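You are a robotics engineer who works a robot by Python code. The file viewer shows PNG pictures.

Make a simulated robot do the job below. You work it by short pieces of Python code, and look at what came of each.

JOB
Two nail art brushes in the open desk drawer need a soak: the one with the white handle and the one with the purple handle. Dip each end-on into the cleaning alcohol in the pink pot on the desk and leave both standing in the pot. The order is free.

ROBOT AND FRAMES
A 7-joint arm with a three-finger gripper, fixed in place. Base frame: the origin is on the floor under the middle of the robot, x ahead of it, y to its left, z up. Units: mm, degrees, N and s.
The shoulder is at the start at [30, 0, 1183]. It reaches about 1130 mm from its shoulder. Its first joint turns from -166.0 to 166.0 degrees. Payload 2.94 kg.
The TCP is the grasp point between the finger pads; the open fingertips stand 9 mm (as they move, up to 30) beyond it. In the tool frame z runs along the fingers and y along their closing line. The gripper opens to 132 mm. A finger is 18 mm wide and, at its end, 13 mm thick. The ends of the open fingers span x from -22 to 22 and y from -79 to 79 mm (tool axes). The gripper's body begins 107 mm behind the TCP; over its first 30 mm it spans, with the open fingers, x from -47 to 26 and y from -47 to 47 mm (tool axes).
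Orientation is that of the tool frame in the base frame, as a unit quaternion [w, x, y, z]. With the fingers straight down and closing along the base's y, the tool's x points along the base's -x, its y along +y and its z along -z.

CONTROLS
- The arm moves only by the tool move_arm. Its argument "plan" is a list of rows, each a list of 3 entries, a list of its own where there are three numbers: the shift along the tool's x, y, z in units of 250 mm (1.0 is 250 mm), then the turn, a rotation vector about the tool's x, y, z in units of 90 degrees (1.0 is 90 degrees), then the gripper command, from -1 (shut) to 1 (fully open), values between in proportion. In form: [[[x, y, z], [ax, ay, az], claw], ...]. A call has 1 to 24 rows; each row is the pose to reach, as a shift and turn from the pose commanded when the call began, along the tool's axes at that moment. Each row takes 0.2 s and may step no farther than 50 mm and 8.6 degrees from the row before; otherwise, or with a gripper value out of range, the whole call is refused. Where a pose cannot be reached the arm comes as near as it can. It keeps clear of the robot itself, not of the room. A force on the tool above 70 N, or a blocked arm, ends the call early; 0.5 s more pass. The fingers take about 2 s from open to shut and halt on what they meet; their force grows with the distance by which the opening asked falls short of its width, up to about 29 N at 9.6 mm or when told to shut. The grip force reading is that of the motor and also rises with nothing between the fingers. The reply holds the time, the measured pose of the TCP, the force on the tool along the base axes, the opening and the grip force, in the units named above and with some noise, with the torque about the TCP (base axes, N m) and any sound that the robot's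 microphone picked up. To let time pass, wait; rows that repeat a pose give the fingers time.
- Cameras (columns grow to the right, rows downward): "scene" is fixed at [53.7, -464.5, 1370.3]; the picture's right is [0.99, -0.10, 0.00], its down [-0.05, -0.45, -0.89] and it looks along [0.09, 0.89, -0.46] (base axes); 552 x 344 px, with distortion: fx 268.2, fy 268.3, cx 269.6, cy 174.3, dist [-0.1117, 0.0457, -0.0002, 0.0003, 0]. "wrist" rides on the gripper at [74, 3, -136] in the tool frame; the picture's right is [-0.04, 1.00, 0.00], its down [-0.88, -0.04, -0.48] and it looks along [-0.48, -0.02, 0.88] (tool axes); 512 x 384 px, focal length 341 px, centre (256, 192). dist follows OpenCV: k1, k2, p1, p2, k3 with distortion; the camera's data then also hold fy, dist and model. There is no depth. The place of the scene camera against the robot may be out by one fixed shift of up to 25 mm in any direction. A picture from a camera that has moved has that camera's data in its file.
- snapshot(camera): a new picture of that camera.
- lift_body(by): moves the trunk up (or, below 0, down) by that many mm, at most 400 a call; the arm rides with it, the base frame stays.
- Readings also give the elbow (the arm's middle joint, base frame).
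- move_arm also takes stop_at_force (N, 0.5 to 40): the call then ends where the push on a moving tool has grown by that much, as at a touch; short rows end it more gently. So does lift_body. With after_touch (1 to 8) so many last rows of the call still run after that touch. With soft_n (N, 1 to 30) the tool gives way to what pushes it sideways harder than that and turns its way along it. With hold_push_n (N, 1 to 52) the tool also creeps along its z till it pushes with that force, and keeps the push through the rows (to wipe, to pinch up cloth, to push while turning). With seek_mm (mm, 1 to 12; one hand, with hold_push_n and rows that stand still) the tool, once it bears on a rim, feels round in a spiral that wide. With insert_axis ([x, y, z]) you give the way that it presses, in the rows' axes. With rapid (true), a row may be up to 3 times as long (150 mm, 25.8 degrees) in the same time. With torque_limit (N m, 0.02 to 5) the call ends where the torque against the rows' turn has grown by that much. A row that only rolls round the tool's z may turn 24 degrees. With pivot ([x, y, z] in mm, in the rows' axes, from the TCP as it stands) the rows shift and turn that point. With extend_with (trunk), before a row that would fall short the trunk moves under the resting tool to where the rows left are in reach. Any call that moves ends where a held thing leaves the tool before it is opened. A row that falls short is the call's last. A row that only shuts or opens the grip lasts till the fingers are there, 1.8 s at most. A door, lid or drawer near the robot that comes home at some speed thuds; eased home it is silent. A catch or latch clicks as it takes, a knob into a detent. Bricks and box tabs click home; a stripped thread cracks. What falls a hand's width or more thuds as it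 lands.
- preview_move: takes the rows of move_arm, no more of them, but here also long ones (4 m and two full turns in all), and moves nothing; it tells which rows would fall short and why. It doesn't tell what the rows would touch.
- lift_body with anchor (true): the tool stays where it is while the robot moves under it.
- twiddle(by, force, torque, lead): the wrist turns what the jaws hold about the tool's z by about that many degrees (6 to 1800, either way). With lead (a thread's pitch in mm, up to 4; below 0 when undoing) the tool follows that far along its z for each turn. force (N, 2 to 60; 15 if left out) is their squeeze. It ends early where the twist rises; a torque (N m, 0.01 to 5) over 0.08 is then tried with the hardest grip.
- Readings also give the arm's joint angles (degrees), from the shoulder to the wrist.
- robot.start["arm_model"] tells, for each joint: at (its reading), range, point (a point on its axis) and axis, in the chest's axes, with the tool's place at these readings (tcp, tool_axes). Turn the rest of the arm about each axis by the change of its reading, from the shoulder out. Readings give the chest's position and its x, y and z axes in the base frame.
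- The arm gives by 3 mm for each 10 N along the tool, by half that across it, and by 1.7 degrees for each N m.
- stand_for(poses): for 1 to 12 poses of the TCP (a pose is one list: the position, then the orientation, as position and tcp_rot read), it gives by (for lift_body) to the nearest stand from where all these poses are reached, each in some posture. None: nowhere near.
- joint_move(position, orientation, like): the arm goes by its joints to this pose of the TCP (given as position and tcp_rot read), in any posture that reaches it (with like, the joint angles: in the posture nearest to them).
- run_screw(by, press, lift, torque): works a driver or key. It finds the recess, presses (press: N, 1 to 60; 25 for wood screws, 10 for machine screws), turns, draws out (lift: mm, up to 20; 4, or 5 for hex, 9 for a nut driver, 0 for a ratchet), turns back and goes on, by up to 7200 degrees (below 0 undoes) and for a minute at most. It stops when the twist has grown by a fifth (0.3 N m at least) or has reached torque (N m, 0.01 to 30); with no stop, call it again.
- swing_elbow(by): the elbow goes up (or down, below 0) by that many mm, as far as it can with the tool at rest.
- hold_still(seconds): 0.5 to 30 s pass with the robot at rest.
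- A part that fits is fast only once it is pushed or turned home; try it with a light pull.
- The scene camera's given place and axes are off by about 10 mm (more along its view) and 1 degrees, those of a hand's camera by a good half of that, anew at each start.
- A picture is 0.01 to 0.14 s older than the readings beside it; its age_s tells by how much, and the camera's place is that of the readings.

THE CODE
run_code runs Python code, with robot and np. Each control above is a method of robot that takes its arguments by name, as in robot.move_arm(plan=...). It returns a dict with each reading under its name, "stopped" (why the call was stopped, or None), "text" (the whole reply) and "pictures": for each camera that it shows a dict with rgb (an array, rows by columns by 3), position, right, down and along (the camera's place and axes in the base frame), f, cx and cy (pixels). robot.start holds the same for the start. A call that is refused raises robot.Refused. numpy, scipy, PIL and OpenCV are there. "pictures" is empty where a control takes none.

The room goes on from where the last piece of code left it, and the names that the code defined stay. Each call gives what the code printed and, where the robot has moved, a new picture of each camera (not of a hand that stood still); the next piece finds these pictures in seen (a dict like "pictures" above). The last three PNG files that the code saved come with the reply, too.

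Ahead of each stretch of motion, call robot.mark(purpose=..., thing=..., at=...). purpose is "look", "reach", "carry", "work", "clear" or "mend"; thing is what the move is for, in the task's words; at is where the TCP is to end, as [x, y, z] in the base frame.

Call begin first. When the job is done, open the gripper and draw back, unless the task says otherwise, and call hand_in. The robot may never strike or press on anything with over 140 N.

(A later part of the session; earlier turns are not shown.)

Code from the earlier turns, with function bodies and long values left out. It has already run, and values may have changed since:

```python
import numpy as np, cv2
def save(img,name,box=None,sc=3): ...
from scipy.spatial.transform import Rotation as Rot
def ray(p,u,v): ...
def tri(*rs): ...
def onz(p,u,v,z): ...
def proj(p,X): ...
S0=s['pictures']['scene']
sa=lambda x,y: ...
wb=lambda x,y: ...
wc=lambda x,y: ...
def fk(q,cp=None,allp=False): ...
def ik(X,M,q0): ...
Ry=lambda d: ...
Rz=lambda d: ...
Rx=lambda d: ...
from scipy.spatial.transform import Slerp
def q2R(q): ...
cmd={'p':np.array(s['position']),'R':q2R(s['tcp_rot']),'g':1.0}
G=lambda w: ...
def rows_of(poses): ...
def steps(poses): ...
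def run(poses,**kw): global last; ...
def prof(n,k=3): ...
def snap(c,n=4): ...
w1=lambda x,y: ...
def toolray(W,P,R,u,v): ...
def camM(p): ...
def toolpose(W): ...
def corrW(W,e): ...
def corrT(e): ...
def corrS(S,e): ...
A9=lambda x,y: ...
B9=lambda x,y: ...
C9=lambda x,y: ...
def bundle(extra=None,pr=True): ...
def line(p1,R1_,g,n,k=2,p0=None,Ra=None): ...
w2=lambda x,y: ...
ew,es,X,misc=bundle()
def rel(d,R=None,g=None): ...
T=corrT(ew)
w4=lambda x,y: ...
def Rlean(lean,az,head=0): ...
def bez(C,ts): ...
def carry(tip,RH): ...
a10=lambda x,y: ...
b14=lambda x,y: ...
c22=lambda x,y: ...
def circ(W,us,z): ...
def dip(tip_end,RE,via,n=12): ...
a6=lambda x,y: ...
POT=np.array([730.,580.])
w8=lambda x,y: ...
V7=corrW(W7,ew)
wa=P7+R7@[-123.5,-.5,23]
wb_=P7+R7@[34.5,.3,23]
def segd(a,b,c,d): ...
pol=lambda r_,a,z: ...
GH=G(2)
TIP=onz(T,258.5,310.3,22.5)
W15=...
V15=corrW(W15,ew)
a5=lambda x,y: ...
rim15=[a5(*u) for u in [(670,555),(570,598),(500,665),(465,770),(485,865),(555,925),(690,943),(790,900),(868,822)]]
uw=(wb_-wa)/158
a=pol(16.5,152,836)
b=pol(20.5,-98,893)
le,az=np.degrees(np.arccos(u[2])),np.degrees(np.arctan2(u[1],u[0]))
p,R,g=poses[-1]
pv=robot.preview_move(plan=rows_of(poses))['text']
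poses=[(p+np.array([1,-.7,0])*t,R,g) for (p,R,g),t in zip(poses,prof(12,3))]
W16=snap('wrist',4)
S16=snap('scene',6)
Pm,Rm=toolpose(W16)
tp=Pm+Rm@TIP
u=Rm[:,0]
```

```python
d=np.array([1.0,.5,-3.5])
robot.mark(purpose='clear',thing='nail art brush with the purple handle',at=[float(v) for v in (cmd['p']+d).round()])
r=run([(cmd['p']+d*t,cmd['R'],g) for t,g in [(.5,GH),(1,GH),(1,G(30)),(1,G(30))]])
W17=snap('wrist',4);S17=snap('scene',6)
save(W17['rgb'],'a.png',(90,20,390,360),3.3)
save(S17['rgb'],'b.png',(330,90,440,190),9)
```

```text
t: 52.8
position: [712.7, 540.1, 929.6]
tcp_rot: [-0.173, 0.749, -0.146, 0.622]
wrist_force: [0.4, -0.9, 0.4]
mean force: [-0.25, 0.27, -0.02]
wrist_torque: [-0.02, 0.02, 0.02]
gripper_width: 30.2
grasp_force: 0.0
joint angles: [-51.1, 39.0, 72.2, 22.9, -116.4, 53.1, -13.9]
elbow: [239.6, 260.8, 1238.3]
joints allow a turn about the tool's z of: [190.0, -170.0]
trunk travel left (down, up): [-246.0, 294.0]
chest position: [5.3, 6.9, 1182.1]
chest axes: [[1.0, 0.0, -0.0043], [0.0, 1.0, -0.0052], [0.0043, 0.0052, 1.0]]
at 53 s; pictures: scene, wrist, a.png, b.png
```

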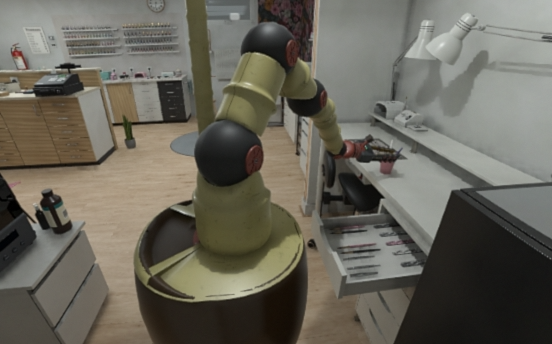

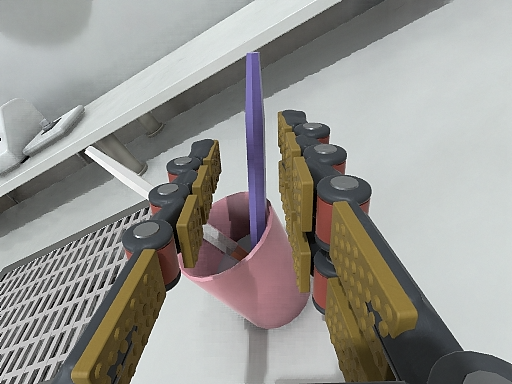

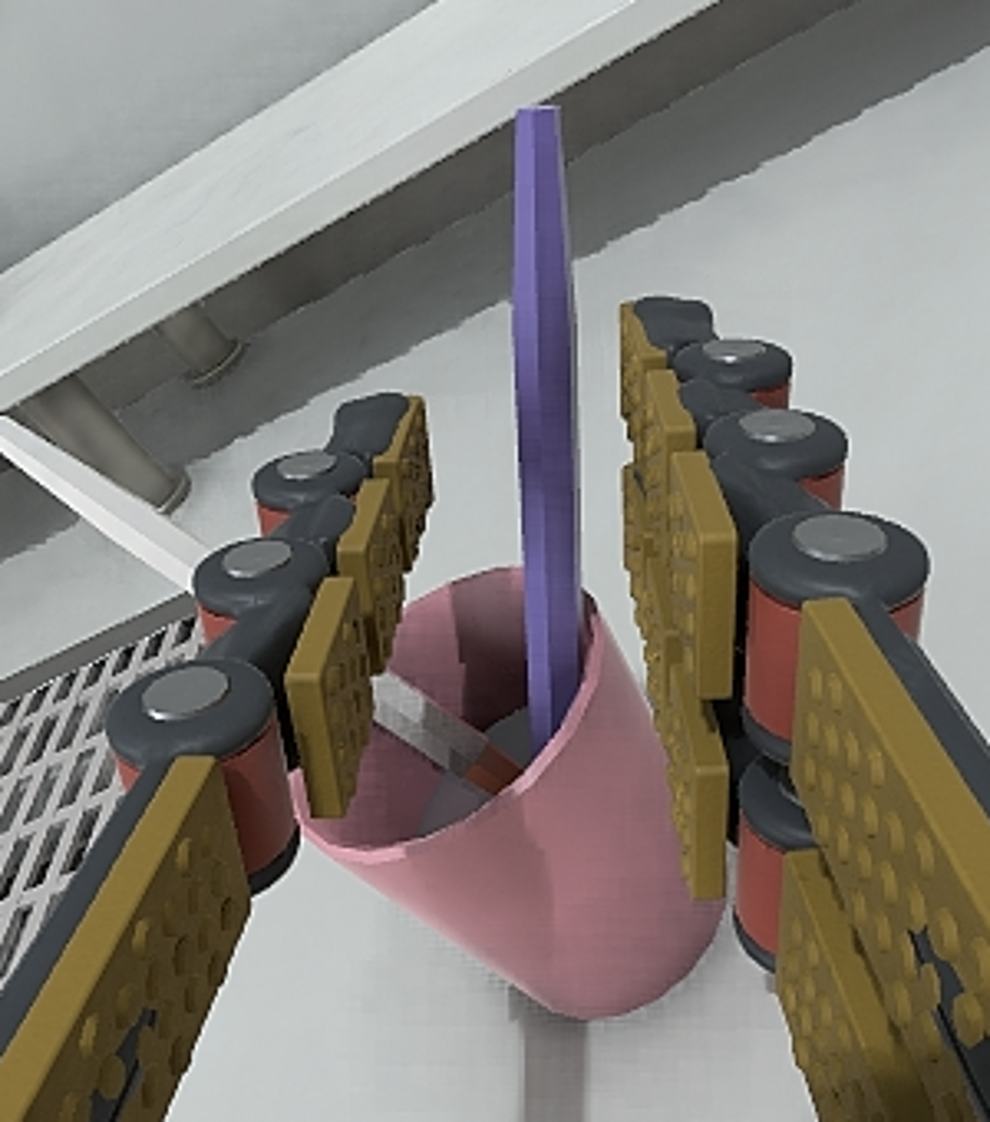

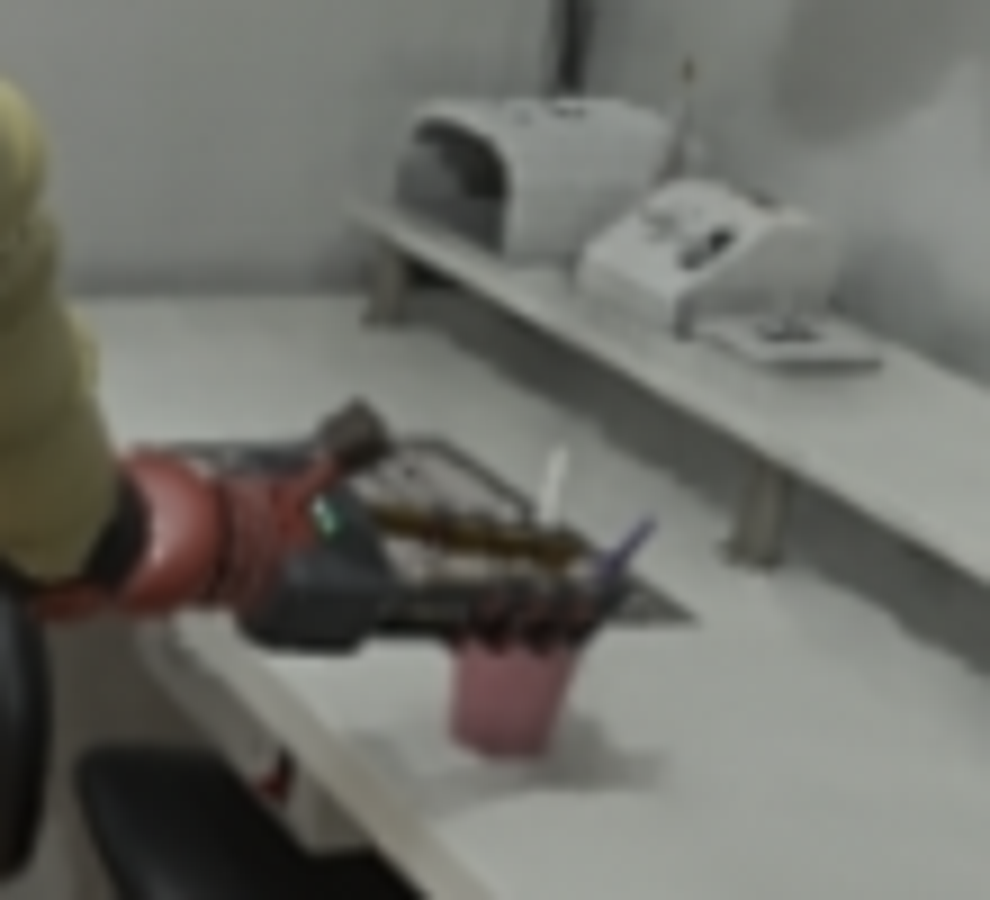

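```python
p0=cmd['p'].copy();pE=np.array([625,555,1050.]);RE=Rlean(24,-20)
P=bez([p0,p0+cmd['R']@[10,0,-85],pE],prof(11,3))
tr=np.r_[0,0,0,prof(8,2)];sl=Slerp([0,1],Rot.from_matrix([cmd['R'],RE]))
poses=[(p,sl(min(1,t)).as_matrix(),G(30) if i<4 else 1) for i,(p,t) in enumerate(zip(P,tr))]
print([(cmd['R'].T@(p-p0)).round().tolist() for p,R,g in poses])
pv=robot.preview_move(plan=rows_of(poses))['text'];print(pv,steps(poses))
if 'every row' in pv:
    robot.mark(purpose='clear',thing='nail art brush with the purple handle',at=pE.tolist())
    r=run(poses)
    W18=snap('wrist',4);S18=snap('scene',6)
    save(W18['rgb'],'a.png',(140,70,370,320),4.5)
    save(np.hstack([S0['rgb'][110:300,300:440],S18['rgb'][110:300,300:440]]),'b.png',None,5)
```

```text
[[1.0, -0.0, -5.0], [2.0, -1.0, -15.0], [6.0, -2.0, -30.0], [13.0, -7.0, -48.0], [23.0, -14.0, -65.0], [35.0, -24.0, -79.0], [48.0, -35.0, -90.0], [62.0, -47.0, -98.0], [73.0, -57.0, -103.0], [80.0, -64.0, -105.0], [84.0, -67.0, -106.0]]
every row is in reach (np.float64(20.5), np.float64(3.54))
t: 55.5
position: [623.3, 553.7, 1050.2]
tcp_rot: [-0.064, 0.83, -0.042, 0.553]
wrist_force: [-0.5, 0.2, -0.4]
wrist_torque: [0.01, 0.02, -0.01]
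gripper_width: 131.8
grasp_force: 0.0
joint angles: [-57.2, 15.1, 67.9, 46.1, -94.2, 48.1, -47.0]
elbow: [180.6, 239.4, 1385.5]
joints allow a turn about the tool's z of: [230.0, -130.0]
trunk travel left (down, up): [-246.0, 294.0]
chest position: [5.0, 5.7, 1181.2]
chest axes: [[1.0, 0.0, -0.0035], [0.0, 1.0, -0.0049], [0.0035, 0.0049, 1.0]]
at 55 s; pictures: scene, wrist, a.png, b.png
```

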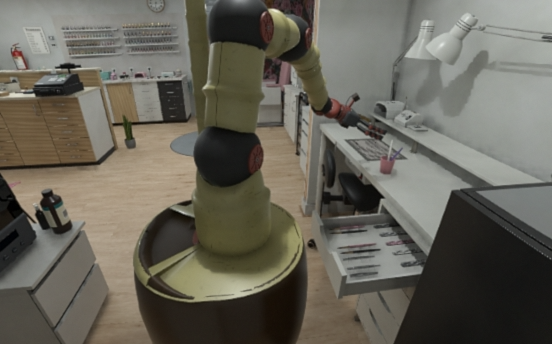

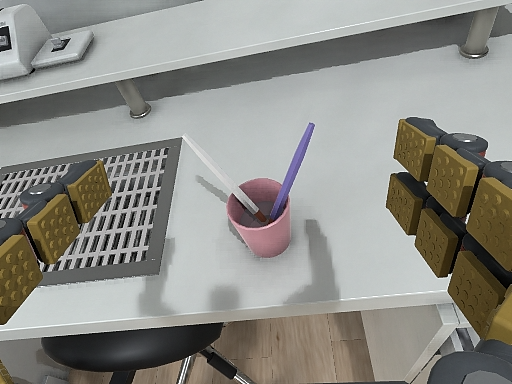

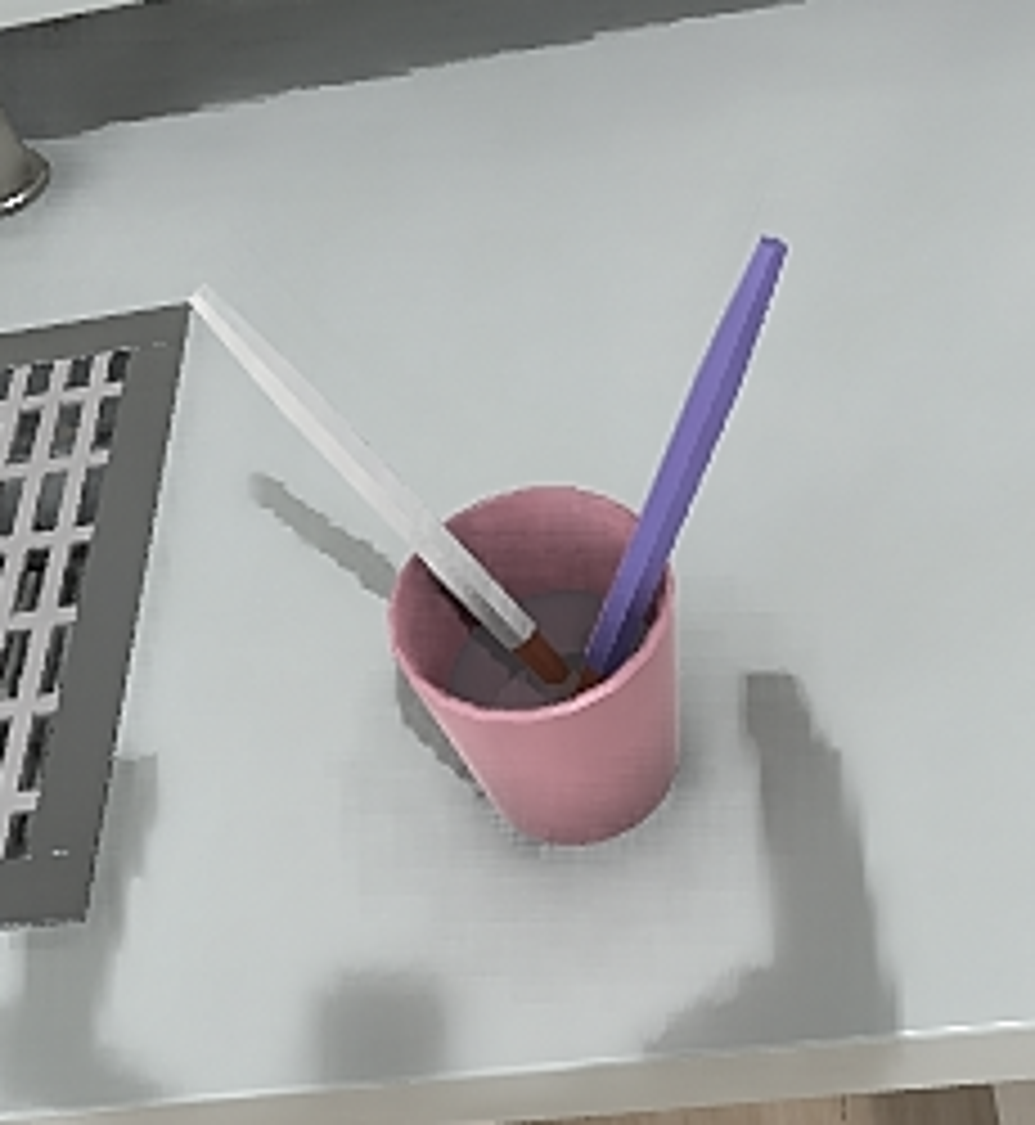

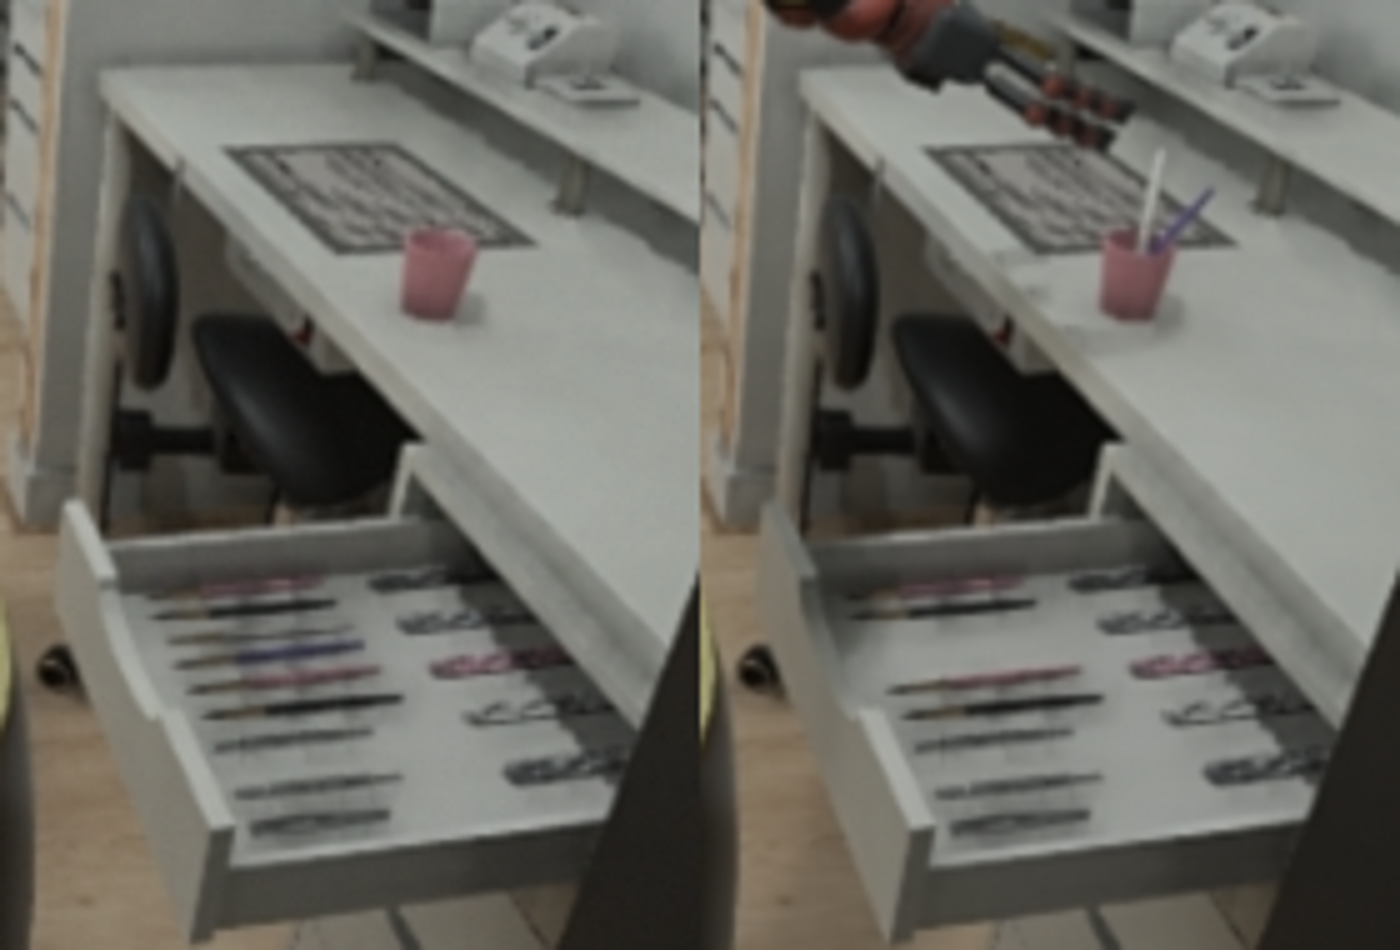

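```python
V18=corrW(W18,ew);VS=corrS(S18,es);f18=lambda x,y:(140+x/4.5,70+y/4.5)
for n,e_,s_,fe in [('white',(201,294),(1161,150),(524,640)),('purple',(774,243),(1213,187),(597,672))]:
    E,err=tri(ray(V18,*f18(*e_)),ray(VS,300+(s_[0]-700)/5,110+s_[1]/5))
    o,d=ray(V18,*f18(*fe));b=d@(E-o);t=b+np.sqrt(b*b-(E-o)@(E-o)+112**2);F=o+t*d;u=(E-F)/112
    print(n,'end',E,err,'tip',(E-158*u).round(),'lean',np.degrees(np.arccos(u[2])).round())
```

```text
white end [765.8 635.  962.4] [0.9, 0.9] tip [726. 567. 825.] lean 30.0
purple end [745.8 517.9 970. ] [0.7, 0.7] tip [710. 589. 834.] lean 30.0
at 55 s; pictures: none, as the robot has not moved
```

Request:
hand_in()

```text
Handed in.
```

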